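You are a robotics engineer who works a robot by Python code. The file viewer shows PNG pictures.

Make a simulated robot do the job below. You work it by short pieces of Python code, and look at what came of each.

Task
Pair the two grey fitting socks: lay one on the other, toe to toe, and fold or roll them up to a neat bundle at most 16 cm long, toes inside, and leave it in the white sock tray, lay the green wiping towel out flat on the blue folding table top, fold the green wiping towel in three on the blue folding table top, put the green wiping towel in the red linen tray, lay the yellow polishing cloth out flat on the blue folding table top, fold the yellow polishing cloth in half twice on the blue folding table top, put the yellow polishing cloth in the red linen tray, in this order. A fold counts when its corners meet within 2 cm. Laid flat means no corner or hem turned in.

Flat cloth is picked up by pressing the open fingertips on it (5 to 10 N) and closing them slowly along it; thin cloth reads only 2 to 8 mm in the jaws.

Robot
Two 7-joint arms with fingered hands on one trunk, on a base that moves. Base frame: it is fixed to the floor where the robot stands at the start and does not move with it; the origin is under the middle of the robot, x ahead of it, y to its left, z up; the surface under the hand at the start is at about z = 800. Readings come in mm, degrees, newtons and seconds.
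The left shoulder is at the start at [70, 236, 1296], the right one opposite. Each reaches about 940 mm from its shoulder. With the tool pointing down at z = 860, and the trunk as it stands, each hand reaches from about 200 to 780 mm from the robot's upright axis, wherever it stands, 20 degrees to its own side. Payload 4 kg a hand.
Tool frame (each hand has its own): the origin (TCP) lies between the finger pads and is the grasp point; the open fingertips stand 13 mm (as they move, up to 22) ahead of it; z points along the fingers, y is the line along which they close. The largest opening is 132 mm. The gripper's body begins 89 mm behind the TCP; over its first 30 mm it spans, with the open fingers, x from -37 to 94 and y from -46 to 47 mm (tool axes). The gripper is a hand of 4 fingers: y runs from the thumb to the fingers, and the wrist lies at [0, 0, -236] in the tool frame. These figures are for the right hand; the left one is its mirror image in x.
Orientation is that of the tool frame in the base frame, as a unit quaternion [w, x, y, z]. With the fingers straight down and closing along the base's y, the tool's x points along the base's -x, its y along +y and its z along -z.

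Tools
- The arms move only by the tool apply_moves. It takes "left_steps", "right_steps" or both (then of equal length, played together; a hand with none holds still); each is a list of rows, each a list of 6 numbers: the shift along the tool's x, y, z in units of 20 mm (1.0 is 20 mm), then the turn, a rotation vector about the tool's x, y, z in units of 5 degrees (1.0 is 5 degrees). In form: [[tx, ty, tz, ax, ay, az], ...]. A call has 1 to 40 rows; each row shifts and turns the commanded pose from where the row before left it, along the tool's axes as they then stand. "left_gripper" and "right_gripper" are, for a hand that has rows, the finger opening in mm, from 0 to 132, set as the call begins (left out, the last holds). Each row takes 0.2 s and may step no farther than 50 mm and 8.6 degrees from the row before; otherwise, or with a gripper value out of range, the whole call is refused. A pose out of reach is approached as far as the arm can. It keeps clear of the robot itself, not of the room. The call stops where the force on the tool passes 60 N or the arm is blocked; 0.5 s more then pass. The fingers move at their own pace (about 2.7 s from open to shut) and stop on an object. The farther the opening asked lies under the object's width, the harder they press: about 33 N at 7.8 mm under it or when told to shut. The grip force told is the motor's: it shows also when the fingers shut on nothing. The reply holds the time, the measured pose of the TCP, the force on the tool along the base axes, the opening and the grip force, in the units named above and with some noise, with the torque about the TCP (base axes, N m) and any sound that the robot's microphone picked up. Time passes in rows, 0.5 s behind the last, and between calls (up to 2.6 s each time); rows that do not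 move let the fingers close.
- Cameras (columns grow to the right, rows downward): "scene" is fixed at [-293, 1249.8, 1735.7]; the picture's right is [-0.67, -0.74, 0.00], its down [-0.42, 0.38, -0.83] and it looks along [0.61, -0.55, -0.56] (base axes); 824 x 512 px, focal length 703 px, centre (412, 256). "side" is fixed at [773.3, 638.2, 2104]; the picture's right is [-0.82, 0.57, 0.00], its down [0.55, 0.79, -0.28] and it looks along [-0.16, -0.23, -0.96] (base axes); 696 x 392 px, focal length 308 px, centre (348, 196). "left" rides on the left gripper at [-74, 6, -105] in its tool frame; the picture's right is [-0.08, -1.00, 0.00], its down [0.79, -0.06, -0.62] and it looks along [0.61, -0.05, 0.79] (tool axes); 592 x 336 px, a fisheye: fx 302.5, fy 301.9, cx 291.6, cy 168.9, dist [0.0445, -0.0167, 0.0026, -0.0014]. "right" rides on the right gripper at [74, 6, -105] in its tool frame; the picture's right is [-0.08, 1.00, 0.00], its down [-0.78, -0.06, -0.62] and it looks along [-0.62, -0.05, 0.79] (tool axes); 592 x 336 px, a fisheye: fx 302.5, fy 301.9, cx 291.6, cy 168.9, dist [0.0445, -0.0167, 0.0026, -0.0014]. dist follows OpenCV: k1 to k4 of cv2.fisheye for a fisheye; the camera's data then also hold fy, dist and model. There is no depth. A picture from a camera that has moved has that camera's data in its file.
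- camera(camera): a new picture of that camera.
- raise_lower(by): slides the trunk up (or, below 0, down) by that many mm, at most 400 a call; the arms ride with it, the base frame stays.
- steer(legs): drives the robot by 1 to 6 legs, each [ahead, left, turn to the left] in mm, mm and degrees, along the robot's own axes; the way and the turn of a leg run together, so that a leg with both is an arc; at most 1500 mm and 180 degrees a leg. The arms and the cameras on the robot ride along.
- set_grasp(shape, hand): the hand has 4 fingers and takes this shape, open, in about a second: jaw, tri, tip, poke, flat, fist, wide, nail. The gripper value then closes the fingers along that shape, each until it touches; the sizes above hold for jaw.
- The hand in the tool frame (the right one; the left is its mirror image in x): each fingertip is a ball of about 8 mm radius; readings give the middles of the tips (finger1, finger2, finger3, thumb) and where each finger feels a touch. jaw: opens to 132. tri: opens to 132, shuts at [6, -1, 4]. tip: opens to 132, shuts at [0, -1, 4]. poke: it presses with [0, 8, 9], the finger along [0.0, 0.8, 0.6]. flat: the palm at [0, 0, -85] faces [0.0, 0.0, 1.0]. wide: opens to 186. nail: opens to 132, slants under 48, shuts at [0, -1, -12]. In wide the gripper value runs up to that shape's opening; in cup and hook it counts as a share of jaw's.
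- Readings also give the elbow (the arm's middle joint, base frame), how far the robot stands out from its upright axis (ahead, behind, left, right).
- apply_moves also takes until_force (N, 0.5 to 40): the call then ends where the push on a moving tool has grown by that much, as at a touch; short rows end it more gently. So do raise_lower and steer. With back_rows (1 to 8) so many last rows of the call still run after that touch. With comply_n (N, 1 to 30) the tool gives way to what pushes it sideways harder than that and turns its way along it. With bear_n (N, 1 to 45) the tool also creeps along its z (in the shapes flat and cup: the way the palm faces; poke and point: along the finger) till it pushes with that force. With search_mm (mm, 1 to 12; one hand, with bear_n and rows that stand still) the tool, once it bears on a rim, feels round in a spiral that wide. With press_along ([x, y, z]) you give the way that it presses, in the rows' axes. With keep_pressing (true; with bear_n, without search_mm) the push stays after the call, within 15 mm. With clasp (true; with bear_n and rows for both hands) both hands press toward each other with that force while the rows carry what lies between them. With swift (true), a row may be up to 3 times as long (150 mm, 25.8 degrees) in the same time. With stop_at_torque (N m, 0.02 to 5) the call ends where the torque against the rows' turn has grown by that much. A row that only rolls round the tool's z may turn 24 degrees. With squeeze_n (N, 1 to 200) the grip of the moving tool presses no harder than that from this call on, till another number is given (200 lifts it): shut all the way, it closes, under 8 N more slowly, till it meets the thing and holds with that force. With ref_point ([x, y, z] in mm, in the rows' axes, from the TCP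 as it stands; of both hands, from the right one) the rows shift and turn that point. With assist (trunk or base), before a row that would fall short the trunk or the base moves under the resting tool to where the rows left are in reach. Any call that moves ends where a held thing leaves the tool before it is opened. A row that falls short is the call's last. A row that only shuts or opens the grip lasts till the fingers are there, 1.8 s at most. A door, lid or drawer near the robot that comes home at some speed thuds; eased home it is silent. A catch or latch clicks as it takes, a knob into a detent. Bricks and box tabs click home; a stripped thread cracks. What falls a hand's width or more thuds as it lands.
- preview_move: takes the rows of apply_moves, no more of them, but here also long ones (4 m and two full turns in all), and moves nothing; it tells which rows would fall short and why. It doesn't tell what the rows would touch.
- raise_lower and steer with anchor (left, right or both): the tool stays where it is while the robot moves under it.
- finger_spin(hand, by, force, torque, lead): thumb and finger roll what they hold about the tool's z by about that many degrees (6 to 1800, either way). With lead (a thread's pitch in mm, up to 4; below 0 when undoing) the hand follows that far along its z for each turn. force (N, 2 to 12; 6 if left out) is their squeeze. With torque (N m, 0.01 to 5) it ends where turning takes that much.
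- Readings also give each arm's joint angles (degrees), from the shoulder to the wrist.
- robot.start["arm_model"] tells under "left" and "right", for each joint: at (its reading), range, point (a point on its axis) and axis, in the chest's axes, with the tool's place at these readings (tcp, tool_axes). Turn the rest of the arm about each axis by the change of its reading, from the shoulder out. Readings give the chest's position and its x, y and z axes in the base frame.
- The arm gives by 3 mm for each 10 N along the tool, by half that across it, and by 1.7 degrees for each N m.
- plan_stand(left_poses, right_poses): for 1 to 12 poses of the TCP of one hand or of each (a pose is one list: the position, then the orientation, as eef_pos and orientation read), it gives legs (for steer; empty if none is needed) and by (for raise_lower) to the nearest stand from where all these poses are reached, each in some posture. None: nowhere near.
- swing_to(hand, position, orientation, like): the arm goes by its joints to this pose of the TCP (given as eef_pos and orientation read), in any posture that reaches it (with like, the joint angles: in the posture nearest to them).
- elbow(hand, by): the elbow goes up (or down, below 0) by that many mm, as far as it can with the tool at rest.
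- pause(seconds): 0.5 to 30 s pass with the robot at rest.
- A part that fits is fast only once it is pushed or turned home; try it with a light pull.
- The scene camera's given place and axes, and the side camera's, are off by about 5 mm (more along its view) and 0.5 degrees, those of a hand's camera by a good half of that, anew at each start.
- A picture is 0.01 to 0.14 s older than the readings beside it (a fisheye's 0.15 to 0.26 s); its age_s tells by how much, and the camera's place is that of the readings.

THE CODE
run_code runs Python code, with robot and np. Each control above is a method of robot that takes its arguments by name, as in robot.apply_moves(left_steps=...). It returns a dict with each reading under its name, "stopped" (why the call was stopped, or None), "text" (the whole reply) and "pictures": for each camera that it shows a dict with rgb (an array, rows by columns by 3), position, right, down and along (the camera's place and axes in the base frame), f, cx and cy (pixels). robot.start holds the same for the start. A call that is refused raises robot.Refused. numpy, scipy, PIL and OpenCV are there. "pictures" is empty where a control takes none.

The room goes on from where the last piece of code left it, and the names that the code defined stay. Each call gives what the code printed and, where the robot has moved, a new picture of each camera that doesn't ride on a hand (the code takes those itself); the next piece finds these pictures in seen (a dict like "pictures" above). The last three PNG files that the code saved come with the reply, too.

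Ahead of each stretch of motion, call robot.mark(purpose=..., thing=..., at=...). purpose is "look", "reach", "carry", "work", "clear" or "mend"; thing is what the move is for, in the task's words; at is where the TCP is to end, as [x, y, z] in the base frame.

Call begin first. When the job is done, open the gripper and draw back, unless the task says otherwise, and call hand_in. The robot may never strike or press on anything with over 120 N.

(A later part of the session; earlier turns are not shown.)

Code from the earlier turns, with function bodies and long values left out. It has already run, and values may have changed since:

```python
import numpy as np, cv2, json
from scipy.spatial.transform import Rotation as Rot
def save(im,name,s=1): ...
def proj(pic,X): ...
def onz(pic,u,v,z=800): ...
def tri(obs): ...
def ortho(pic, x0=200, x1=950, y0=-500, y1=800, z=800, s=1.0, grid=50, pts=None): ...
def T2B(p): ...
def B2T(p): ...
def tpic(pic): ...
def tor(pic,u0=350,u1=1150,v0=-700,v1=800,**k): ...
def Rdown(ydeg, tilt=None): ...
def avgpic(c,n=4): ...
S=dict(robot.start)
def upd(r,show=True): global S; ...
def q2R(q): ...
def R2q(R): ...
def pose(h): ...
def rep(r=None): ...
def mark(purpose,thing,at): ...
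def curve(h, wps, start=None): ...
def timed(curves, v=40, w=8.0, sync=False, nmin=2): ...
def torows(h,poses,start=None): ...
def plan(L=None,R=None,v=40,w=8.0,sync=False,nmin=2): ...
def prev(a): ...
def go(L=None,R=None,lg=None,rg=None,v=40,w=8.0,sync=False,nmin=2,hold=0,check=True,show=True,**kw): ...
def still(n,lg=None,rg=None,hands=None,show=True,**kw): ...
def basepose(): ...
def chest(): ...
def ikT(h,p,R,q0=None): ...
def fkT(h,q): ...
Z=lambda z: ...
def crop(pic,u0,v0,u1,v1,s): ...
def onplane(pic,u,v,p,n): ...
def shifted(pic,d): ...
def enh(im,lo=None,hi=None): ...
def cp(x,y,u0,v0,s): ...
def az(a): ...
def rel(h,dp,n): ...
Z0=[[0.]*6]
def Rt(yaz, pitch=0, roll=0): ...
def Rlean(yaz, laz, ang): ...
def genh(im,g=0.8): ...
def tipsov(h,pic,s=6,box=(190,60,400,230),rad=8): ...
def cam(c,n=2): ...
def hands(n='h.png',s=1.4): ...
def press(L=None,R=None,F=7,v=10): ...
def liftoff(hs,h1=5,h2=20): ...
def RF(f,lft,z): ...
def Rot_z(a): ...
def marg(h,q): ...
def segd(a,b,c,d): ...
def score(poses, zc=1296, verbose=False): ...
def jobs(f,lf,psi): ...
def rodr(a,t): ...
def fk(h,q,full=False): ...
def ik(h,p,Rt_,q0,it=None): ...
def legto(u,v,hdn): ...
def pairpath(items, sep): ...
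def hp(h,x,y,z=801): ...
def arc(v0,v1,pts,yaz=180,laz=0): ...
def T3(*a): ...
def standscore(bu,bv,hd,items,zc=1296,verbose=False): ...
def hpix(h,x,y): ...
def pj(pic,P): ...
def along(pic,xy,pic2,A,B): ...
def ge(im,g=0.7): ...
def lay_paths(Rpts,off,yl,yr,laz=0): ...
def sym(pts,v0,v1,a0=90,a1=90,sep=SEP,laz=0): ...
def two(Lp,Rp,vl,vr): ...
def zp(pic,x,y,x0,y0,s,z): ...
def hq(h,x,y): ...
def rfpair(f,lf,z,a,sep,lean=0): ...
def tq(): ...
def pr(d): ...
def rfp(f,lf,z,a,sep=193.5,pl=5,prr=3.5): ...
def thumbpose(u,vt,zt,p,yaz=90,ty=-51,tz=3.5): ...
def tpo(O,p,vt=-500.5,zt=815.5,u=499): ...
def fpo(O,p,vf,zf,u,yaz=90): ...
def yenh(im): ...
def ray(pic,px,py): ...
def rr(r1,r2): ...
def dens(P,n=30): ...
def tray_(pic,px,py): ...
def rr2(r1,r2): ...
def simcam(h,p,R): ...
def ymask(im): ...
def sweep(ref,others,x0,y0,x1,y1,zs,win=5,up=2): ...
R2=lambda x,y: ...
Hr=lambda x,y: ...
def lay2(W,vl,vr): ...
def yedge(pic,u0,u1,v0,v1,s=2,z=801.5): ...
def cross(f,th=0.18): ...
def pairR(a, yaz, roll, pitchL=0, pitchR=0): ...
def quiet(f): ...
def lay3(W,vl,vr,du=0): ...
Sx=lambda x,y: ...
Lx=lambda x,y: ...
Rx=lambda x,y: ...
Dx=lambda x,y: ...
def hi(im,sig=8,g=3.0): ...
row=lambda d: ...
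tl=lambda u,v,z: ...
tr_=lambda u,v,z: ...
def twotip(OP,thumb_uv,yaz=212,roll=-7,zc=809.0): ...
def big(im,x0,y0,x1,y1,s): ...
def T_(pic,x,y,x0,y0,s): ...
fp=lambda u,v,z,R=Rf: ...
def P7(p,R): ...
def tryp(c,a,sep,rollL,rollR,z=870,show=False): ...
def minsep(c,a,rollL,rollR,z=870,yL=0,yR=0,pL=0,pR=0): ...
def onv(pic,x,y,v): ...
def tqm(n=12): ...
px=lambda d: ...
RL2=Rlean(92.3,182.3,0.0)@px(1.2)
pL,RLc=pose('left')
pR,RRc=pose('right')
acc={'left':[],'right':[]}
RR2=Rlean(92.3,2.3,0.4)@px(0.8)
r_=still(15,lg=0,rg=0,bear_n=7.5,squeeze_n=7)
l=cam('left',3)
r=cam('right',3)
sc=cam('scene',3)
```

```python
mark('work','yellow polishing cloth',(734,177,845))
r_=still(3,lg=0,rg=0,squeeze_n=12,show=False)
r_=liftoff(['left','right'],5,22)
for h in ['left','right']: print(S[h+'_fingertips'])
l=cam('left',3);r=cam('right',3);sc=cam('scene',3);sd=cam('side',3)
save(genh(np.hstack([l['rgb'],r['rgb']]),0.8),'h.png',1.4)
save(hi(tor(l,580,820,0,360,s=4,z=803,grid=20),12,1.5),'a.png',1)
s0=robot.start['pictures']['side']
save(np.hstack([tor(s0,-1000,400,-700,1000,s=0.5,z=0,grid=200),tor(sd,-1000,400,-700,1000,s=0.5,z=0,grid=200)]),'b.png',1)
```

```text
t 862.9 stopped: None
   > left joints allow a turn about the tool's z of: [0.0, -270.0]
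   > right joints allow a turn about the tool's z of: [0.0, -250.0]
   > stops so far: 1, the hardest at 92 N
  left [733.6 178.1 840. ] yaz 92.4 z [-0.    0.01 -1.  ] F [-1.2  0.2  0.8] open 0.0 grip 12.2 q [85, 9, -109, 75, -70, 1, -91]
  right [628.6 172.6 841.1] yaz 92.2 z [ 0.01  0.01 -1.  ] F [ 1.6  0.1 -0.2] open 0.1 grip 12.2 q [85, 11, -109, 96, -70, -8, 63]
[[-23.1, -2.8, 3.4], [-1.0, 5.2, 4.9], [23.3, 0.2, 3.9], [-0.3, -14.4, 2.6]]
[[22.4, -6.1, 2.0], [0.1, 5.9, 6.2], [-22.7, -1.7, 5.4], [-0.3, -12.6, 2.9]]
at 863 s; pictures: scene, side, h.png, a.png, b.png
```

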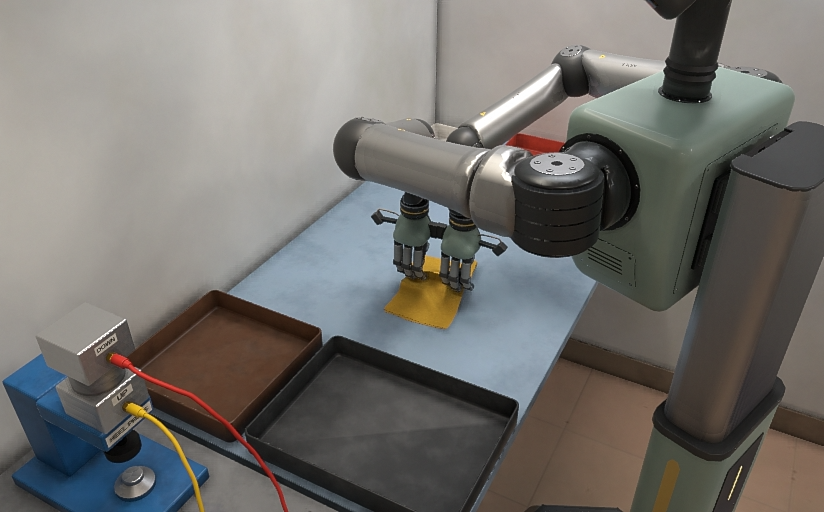

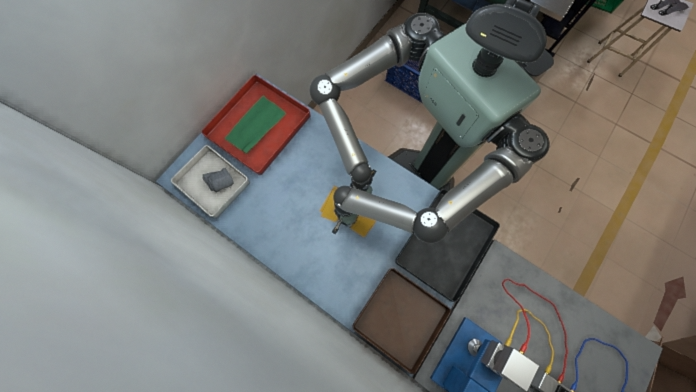

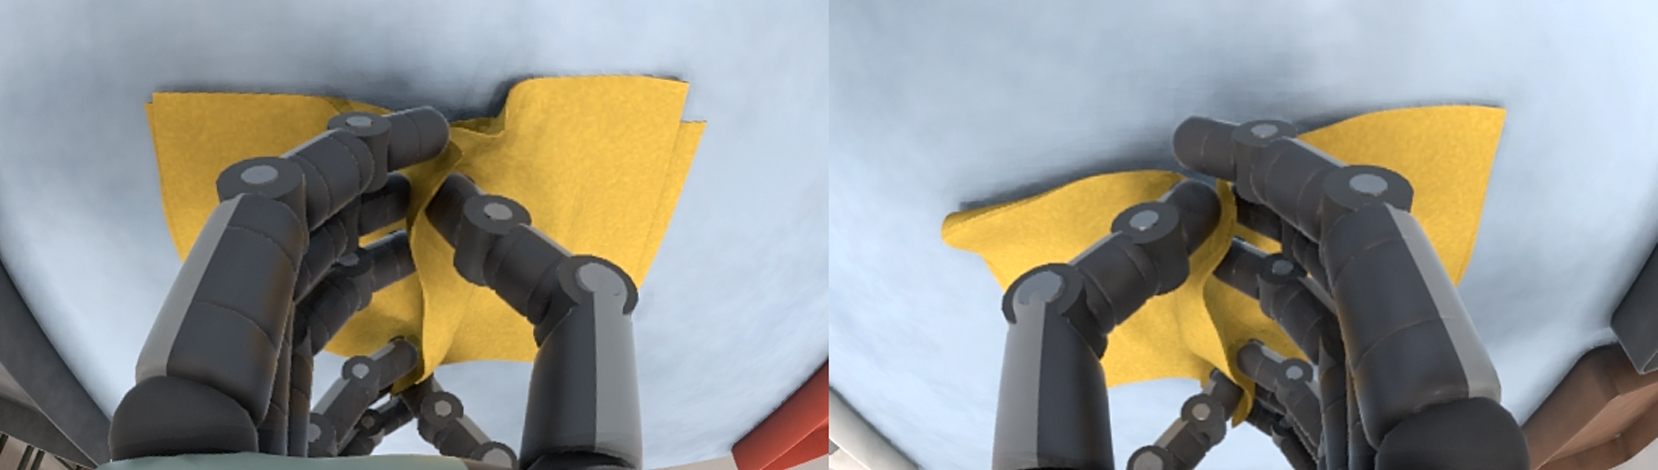

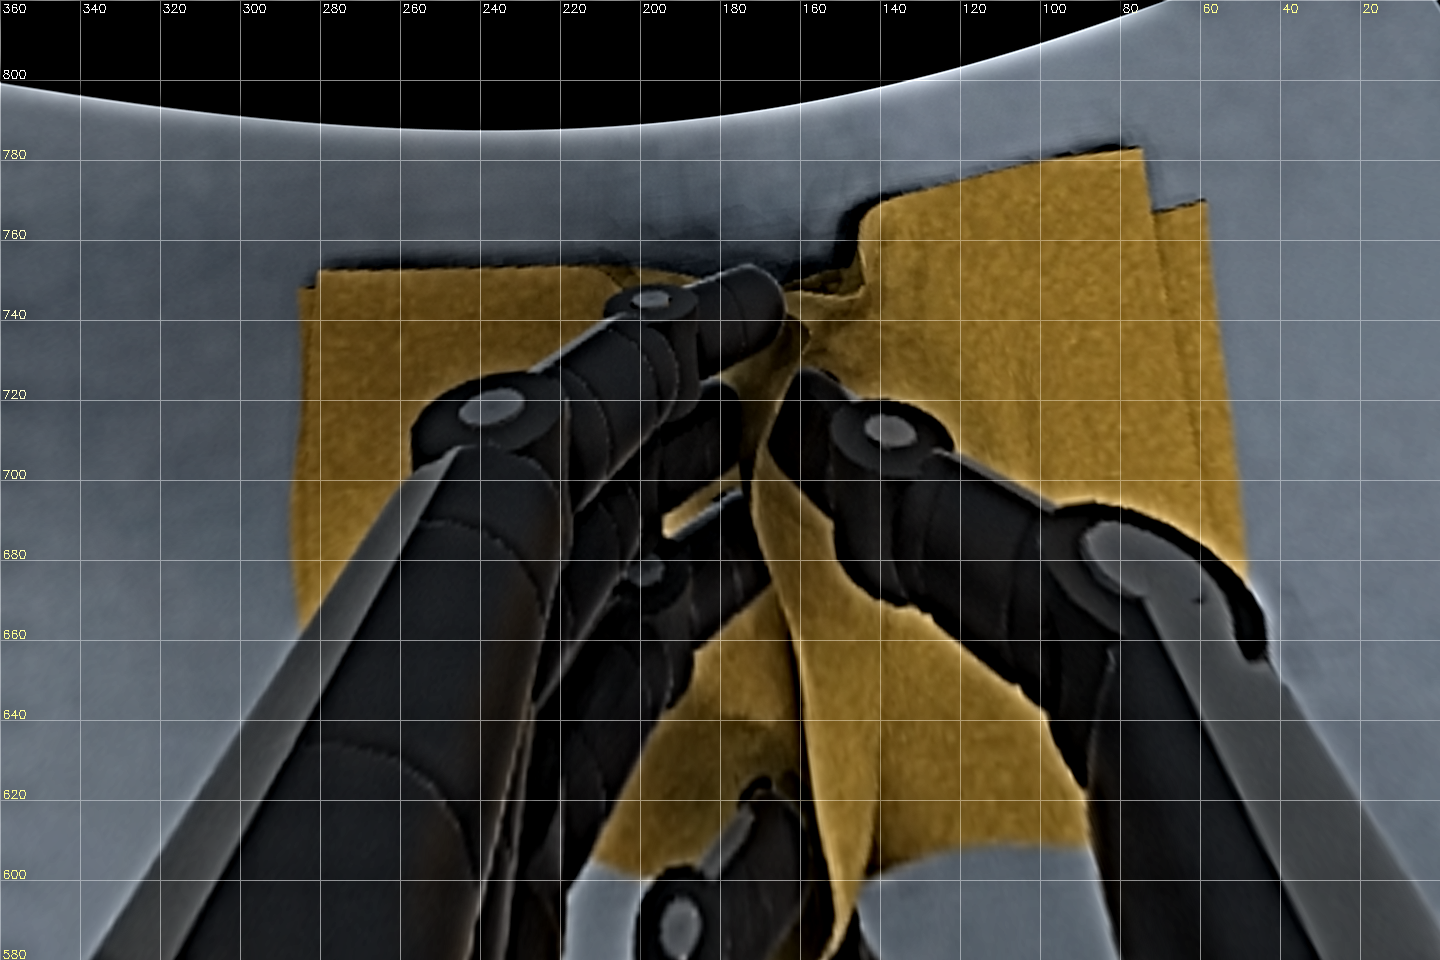

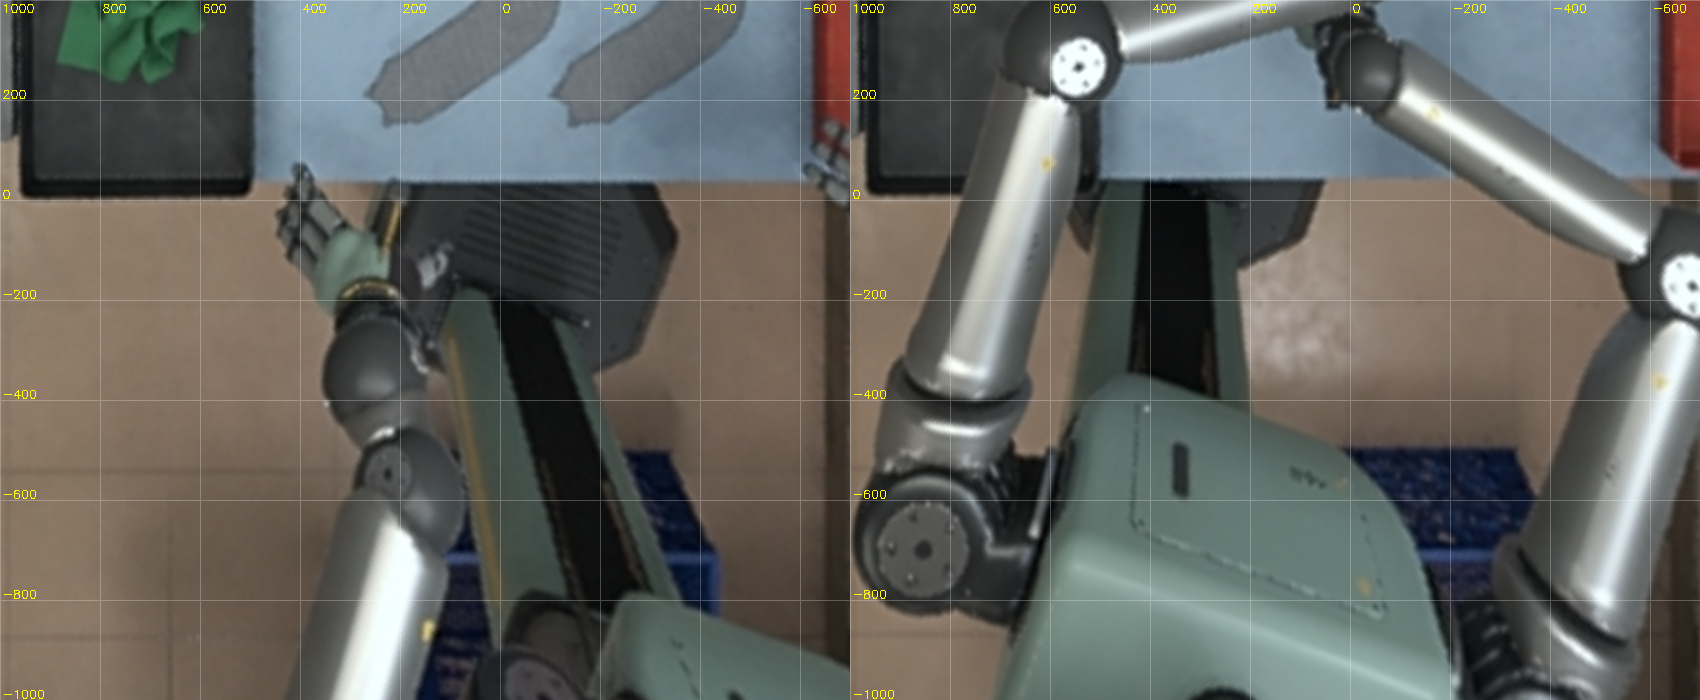

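```python
l=cam('left',5);r=cam('right',5)
save(hi(big(l['rgb'],200,30,440,300,4.5),14,2),'a.png',1)
save(hi(big(r['rgb'],60,60,400,320,4.5),14,2),'b.png',1)
save(hi(big(sc['rgb'],370,245,490,340,10),20,2),'c.png',1)
```

```text
at 863 s; pictures: a.png, b.png, c.png
```

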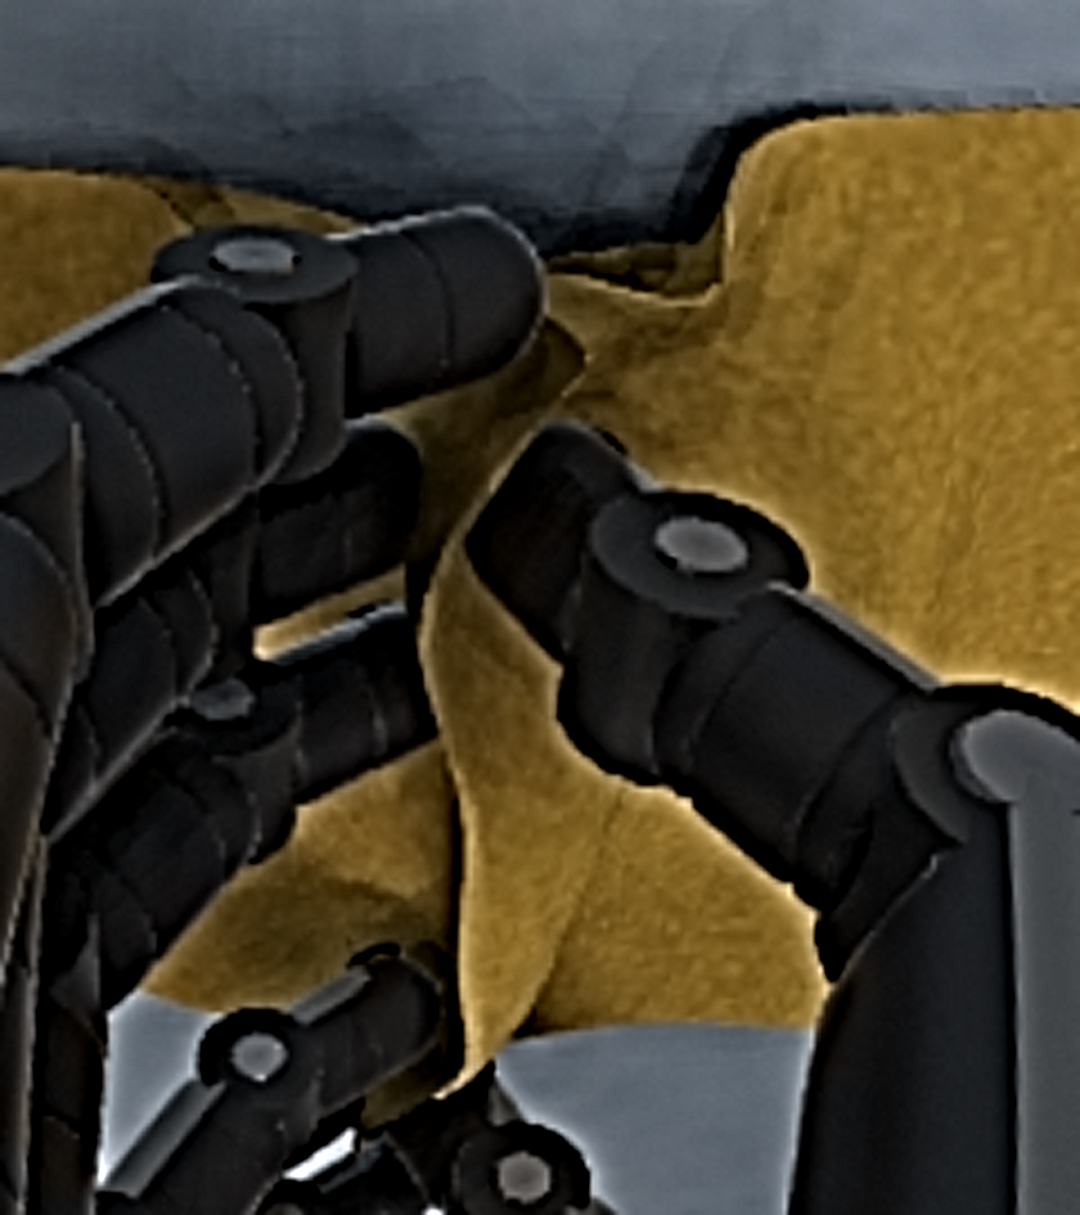

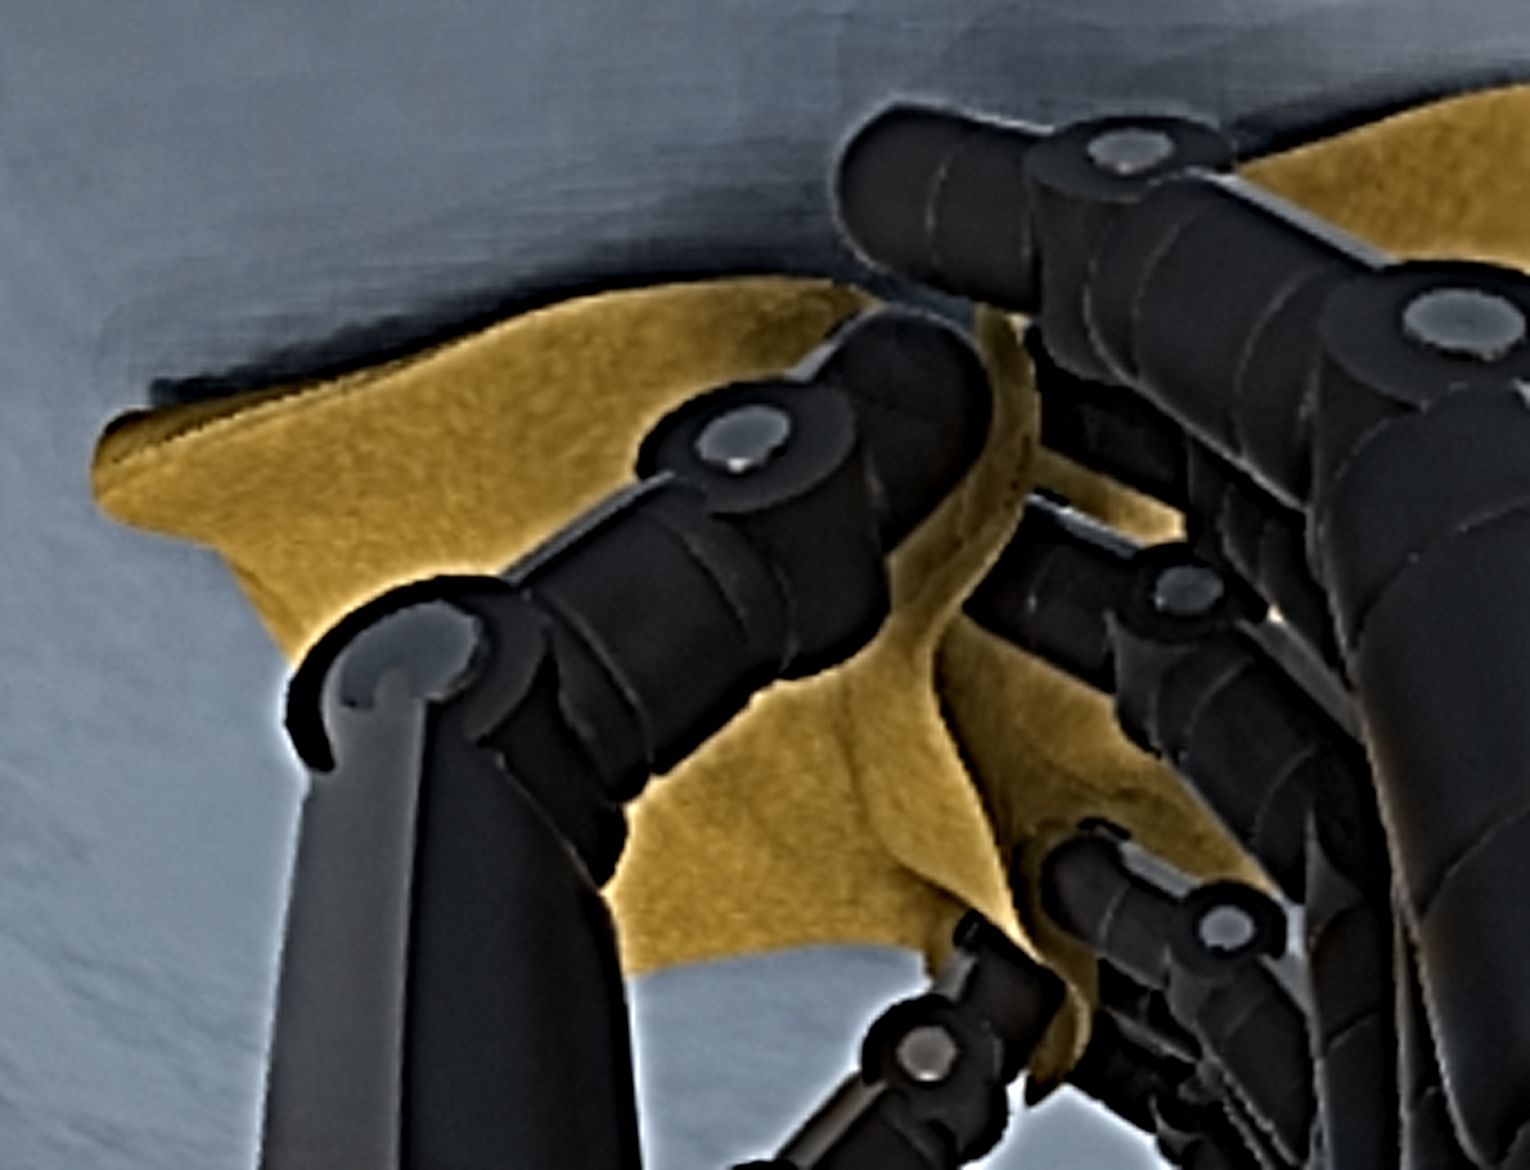

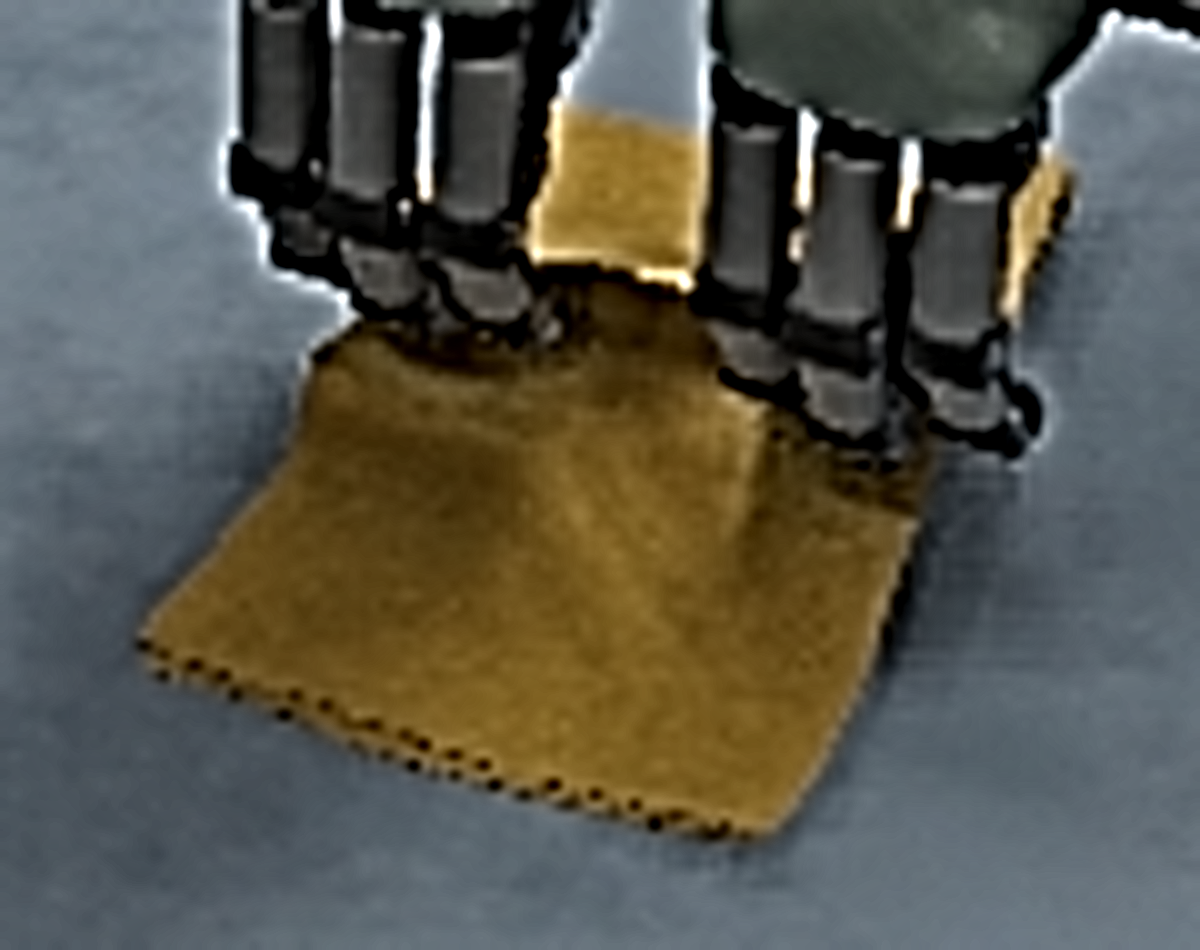

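```python
mark('work','yellow polishing cloth',(734,178,895))
r_=upd(robot.apply_moves(left_steps=rel('left',(0.5,0,55),6),right_steps=rel('right',(-0.5,0,55),6)),True)
l=cam('left',3);r=cam('right',3);sc=cam('scene',3)
save(genh(np.hstack([l['rgb'],r['rgb']]),0.8),'h.png',1.4)
save(hi(tor(l,580,820,0,360,s=4,z=803,grid=20),12,1.5),'a.png',1)
save(hi(big(sc['rgb'],370,230,490,340,9),20,2),'c.png',1)
```

```text
t 864.5 stopped: None
   > left joints allow a turn about the tool's z of: [20.0, -260.0]
   > right joints allow a turn about the tool's z of: [30.0, -260.0]
   > stops so far: 1, the hardest at 92 N
  left [734.2 177.2 895.1] yaz 92.3 z [-0.    0.01 -1.  ] F [-3.3 -0.9 -1. ] open 0.0 grip 12.2 q [92, 10, -110, 80, -72, 6, -88]
  right [627.8 174.4 895.5] yaz 92.2 z [ 0.01  0.01 -1.  ] F [3.1 0.3 0.2] open 0.1 grip 11.6 q [92, 11, -108, 101, -71, -2, 67]
at 865 s; pictures: scene, side, h.png, a.png, c.png
```

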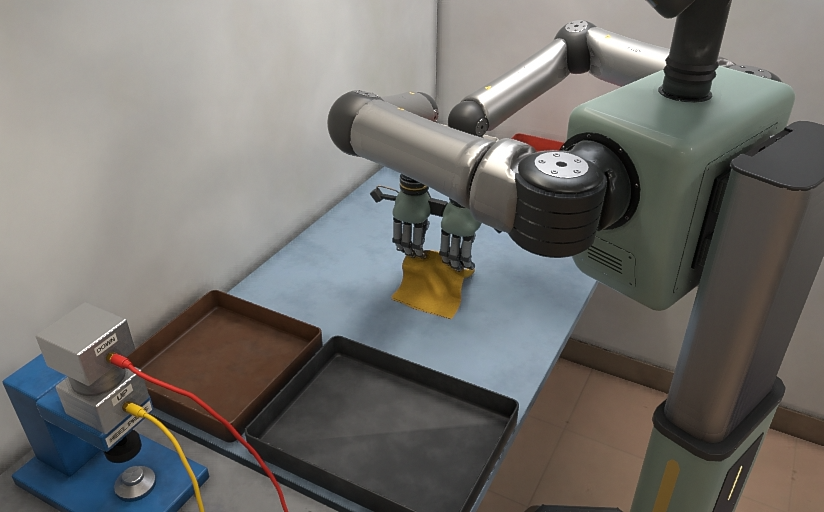

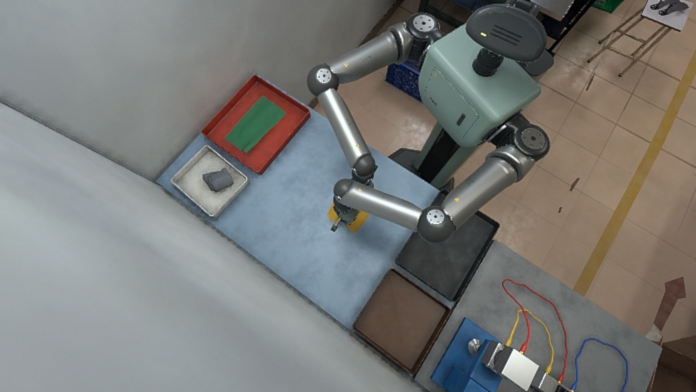

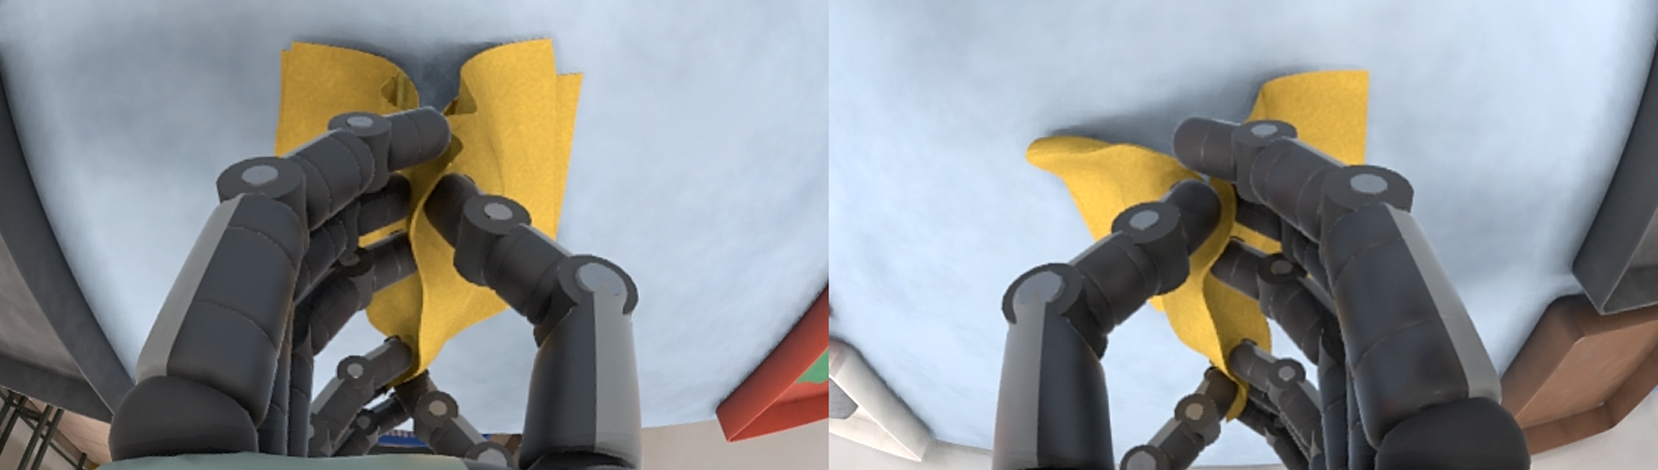

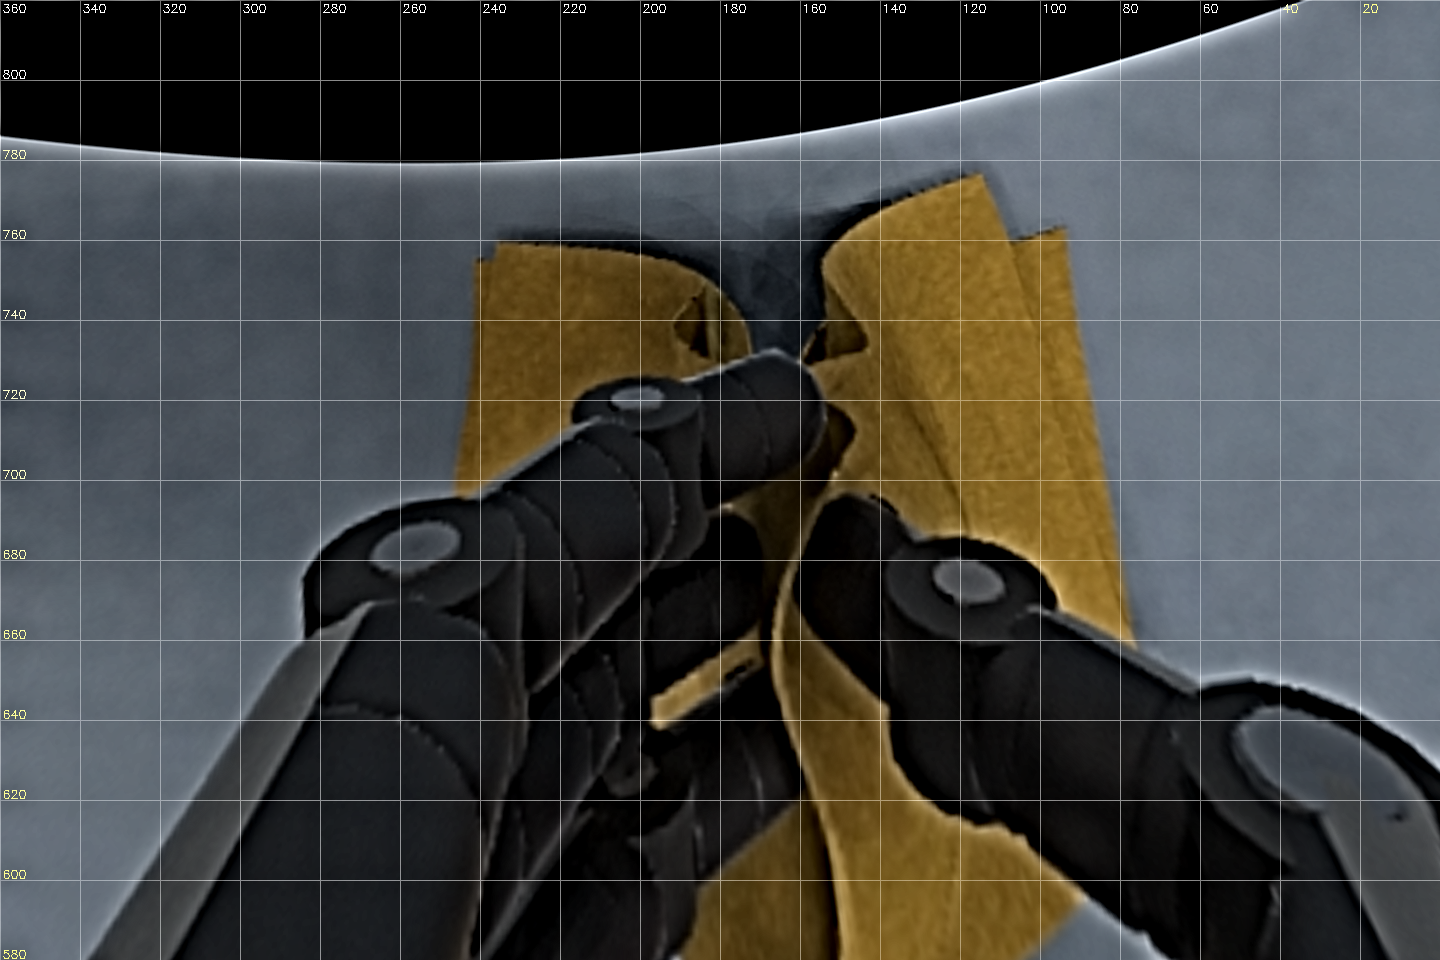

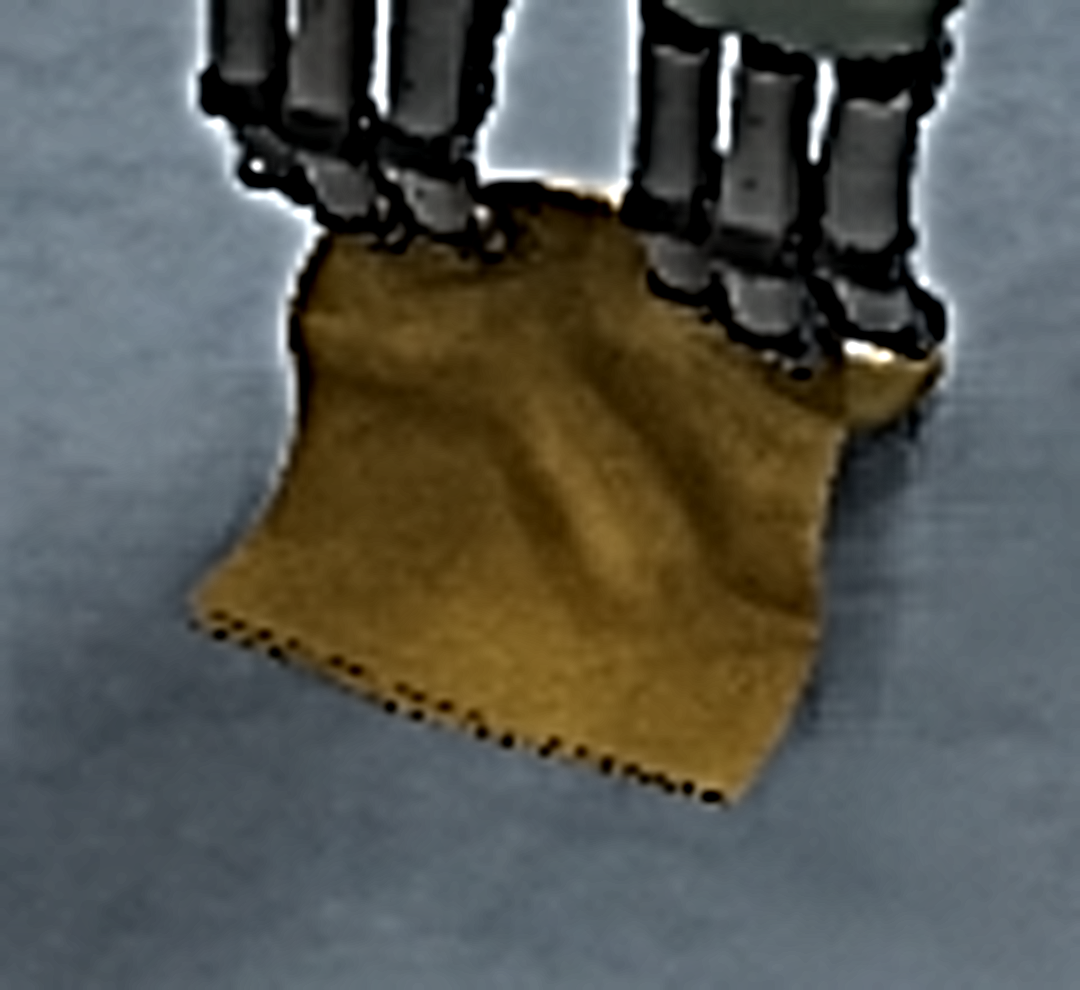

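```python
mark('work','yellow polishing cloth',(732,178,975))
RL3=Rlean(92.3,182.3,2);RR3=Rlean(92.3,2.3,2)
r_=go(L=[((732,177.6,905),RL3),((732,177.6,975),RL3)],R=[((630,173.6,905),RR3),((630,173.6,975),RR3)],v=10,sync=True,hold=3)
l=cam('left',3);r=cam('right',3);sc=cam('scene',4)
save(genh(np.hstack([l['rgb'],r['rgb']]),0.8),'h.png',1.4)
save(hi(big(l['rgb'],200,0,440,300,4),14,2),'a.png',1)
save(hi(big(sc['rgb'],370,190,490,320,8),20,2),'c.png',1)
```

```text
t 867.4 stopped: None
   > left_mean force: [-0.84, -0.33, -0.21]
   > right_mean force: [0.79, 0.67, 0.07]
   > left joints allow a turn about the tool's z of: [80.0, -260.0]
   > right joints allow a turn about the tool's z of: [100.0, -260.0]
   > stops so far: 1, the hardest at 92 N
  left [732.  178.3 974.2] yaz 92.3 z [-0.03 -0.   -1.  ] F [-1.6  0.3 -0.3] open 0.0 grip 11.8 q [104, 11, -112, 85, -71, 16, -84]
  right [627.1 173.8 974. ] yaz 92.3 z [ 0.04  0.   -1.  ] F [ 1.4  0.7 -0.2] open 0.1 grip 11.9 q [105, 12, -109, 107, -70, 7, 73]
at 868 s; pictures: scene, side, h.png, a.png, c.png
```

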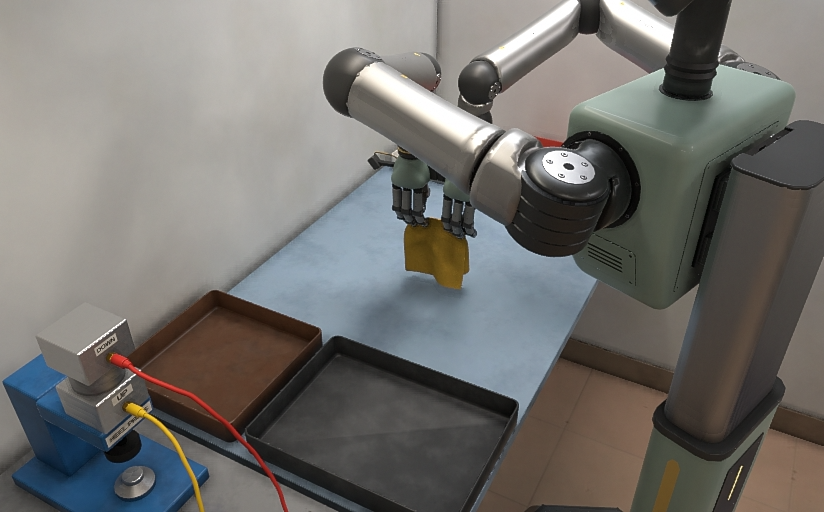

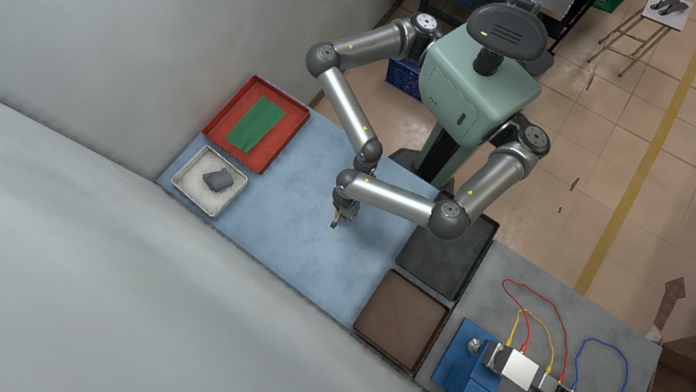

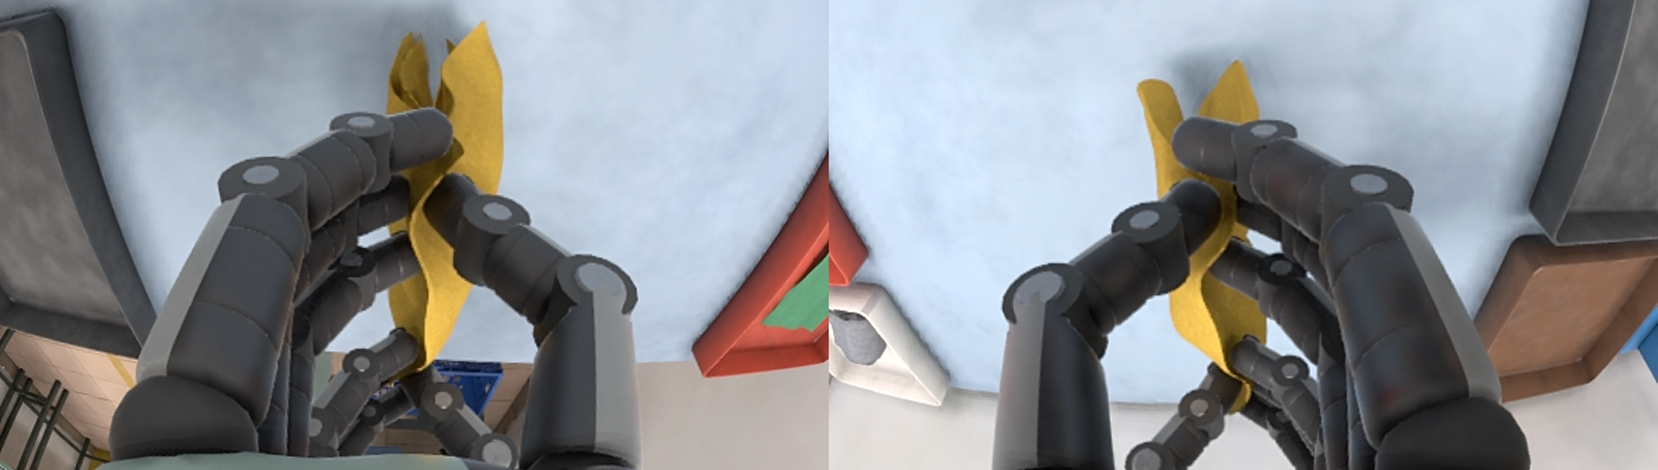

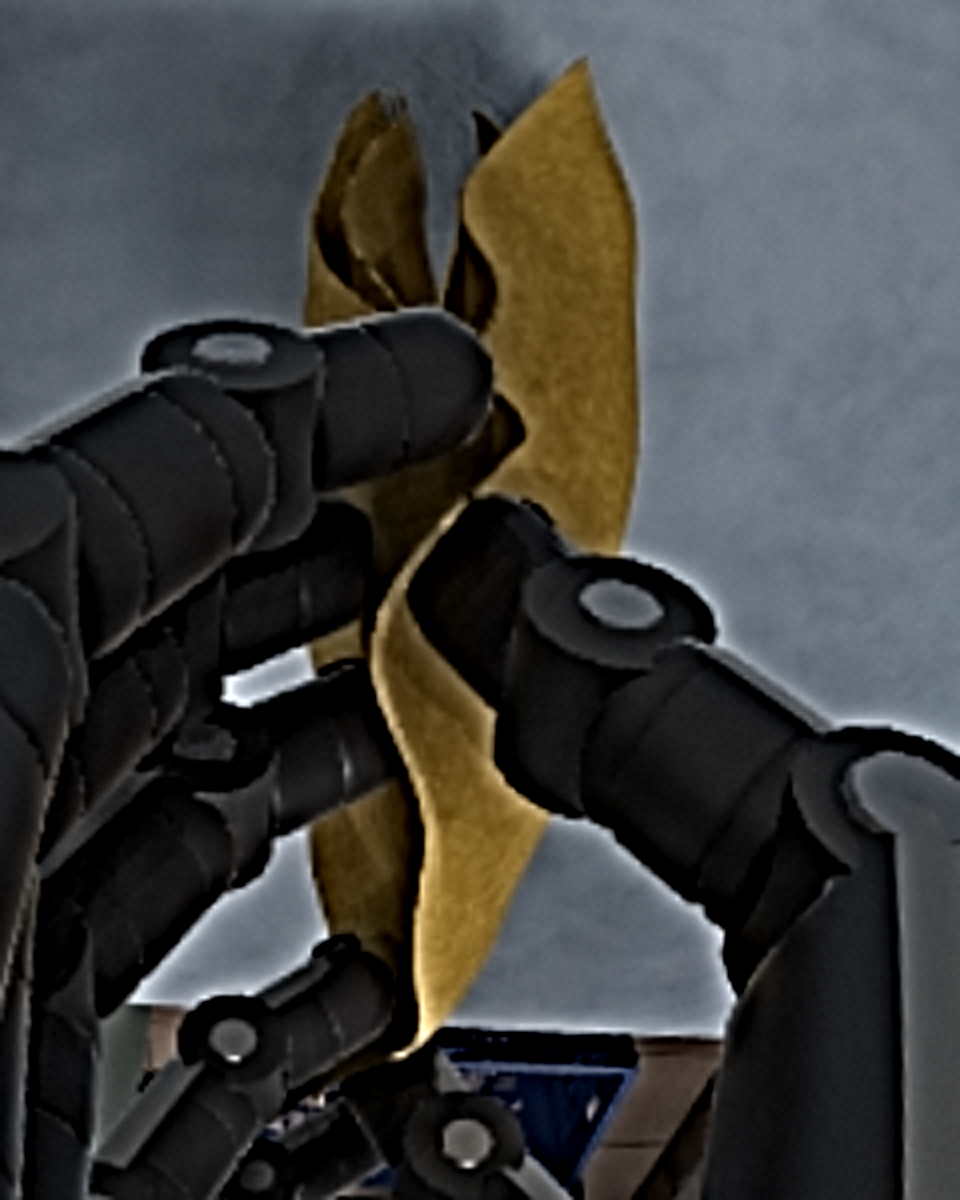

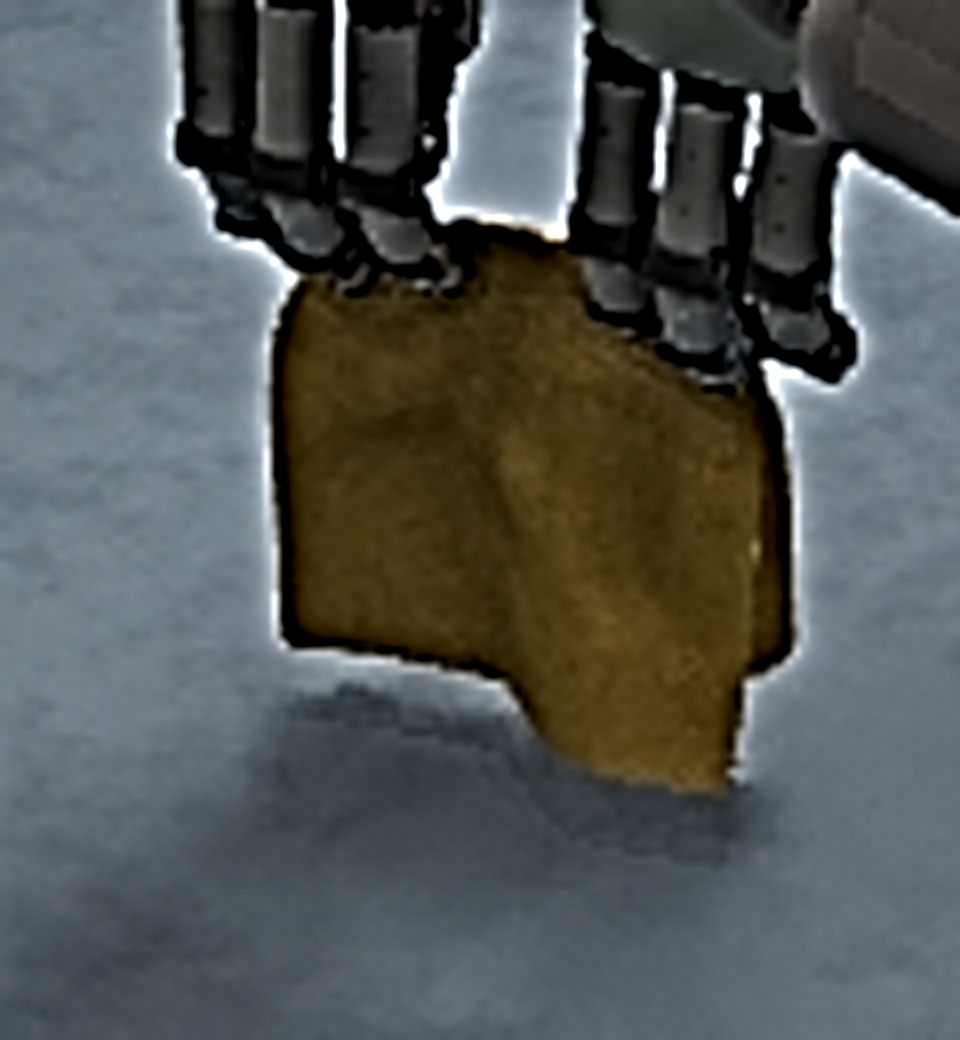

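```python
SEP2=102.0
def pr2(u,v,z,a,lean=0,roll=2,sep=None):
    # pair pose: a = azimuth right->left; lean toward a-90 (the thumbs' side)
    sep=SEP2 if sep is None else sep
    c=np.array([u,v,z],float);Ln=Rot.from_rotvec(np.cross([0,0,-1.],az(a-90))*np.radians(lean)).as_matrix()
    return (c+sep/2*az(a),Ln@Rlean(a+90,a+180,roll)),(c-sep/2*az(a),Ln@Rlean(a+90,a,roll))
def pw(items):
    x=[pr2(*i) if not isinstance(i,dict) else pr2(**i) for i in items];return [i[0] for i in x],[i[1] for i in x]
c0=np.array([681,175.6,975]);c1=RF(660,0,985);print(c1)
it=[(*(c0+(c1-c0)*s),2.3+(70.1-2.3)*s,10*s) for s in np.linspace(0,1,6)[1:]]
Lw,Rw=pw(it)
a=plan(Lw,Rw,14,4,True);print(len(a['left_steps']),prev(a))
print(legto(-90,150,0))
```

```text
[820.48130751 106.23297264 985.        ]
19 True
[-255.54597862223144, -228.02909458661028, 19.8]
at 868 s; pictures: scene, side
```

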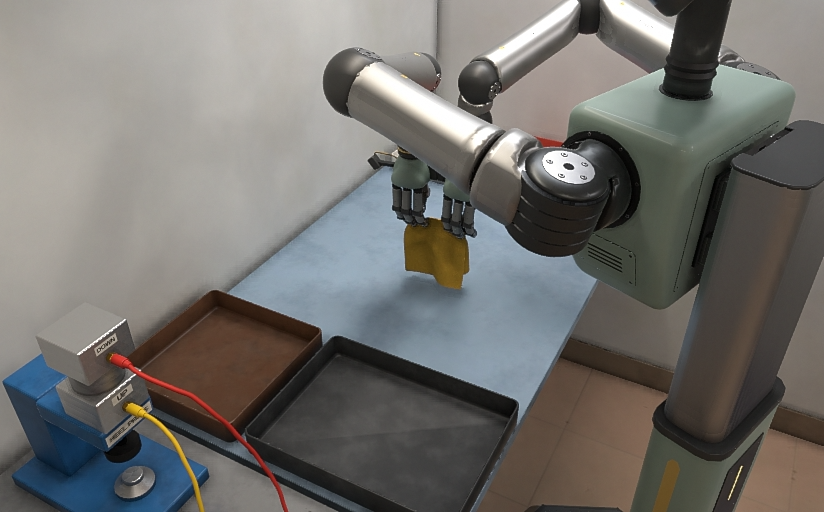

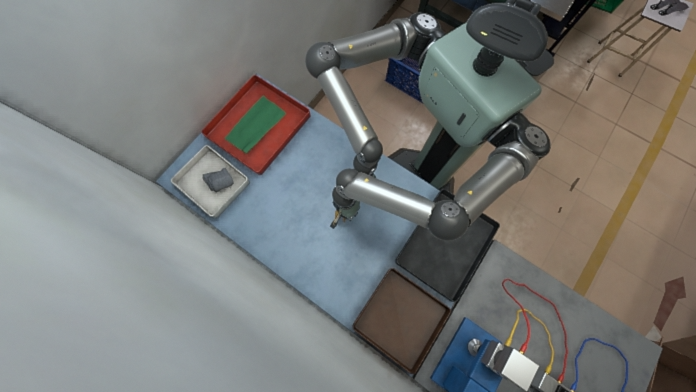

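```python
mark('work','yellow polishing cloth',(572,200,985))
it=[(*(c0+(c1-c0)*s),2.3+(70.1-2.3)*s,10*s,3.5,98) for s in np.linspace(0,1,6)[1:]]
Lw,Rw=pw(it)
r_=go(Lw,Rw,v=13,w=4,sync=True)
l,r=hands('h0.png')
if r_['stopped'] is None:
    r_=upd(robot.steer(legs=[legto(-90,150,0)]),True);print(basepose())
l=cam('left',2);r=cam('right',2);sc=cam('scene',3)
save(genh(np.hstack([l['rgb'],r['rgb']]),0.8),'h.png',1.4)
```

```text
t 872.1 stopped: None
   > left joints allow a turn about the tool's z of: [160.0, -210.0]
   > right joints allow a turn about the tool's z of: [210.0, -160.0]
   > stops so far: 1, the hardest at 92 N
  left [839.5 152.5 985.2] yaz 160.5 z [ 0.14 -0.12 -0.98] F [-0.9 -0.4  0. ] open 0.0 grip 11.6 q [99, 12, -107, 70, -70, 6, -30]
  right [805.7  59.5 985.5] yaz 160.0 z [ 0.19 -0.01 -0.98] F [-0.1  0.7  0.2] open 0.1 grip 12.0 q [110, 8, -126, 75, -54, 18, -19]
t 875.6 stopped: None
   > stops so far: 1, the hardest at 92 N
  left [569.1 203.6 986.6] yaz 180.6 z [ 0.18 -0.06 -0.98] F [ 0.2 -0.2 -0.2] open 0.0 grip 11.9 q [99, 12, -107, 71, -70, 6, -30]
  right [572.2 104.7 986.2] yaz 180.2 z [ 0.18  0.06 -0.98] F [0.7 0.4 0.1] open 0.1 grip 12.2 q [110, 8, -126, 76, -54, 18, -19]
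(array([-87.7, 149.7]), 0.5)
at 876 s; pictures: scene, side, h0.png, h.png
```

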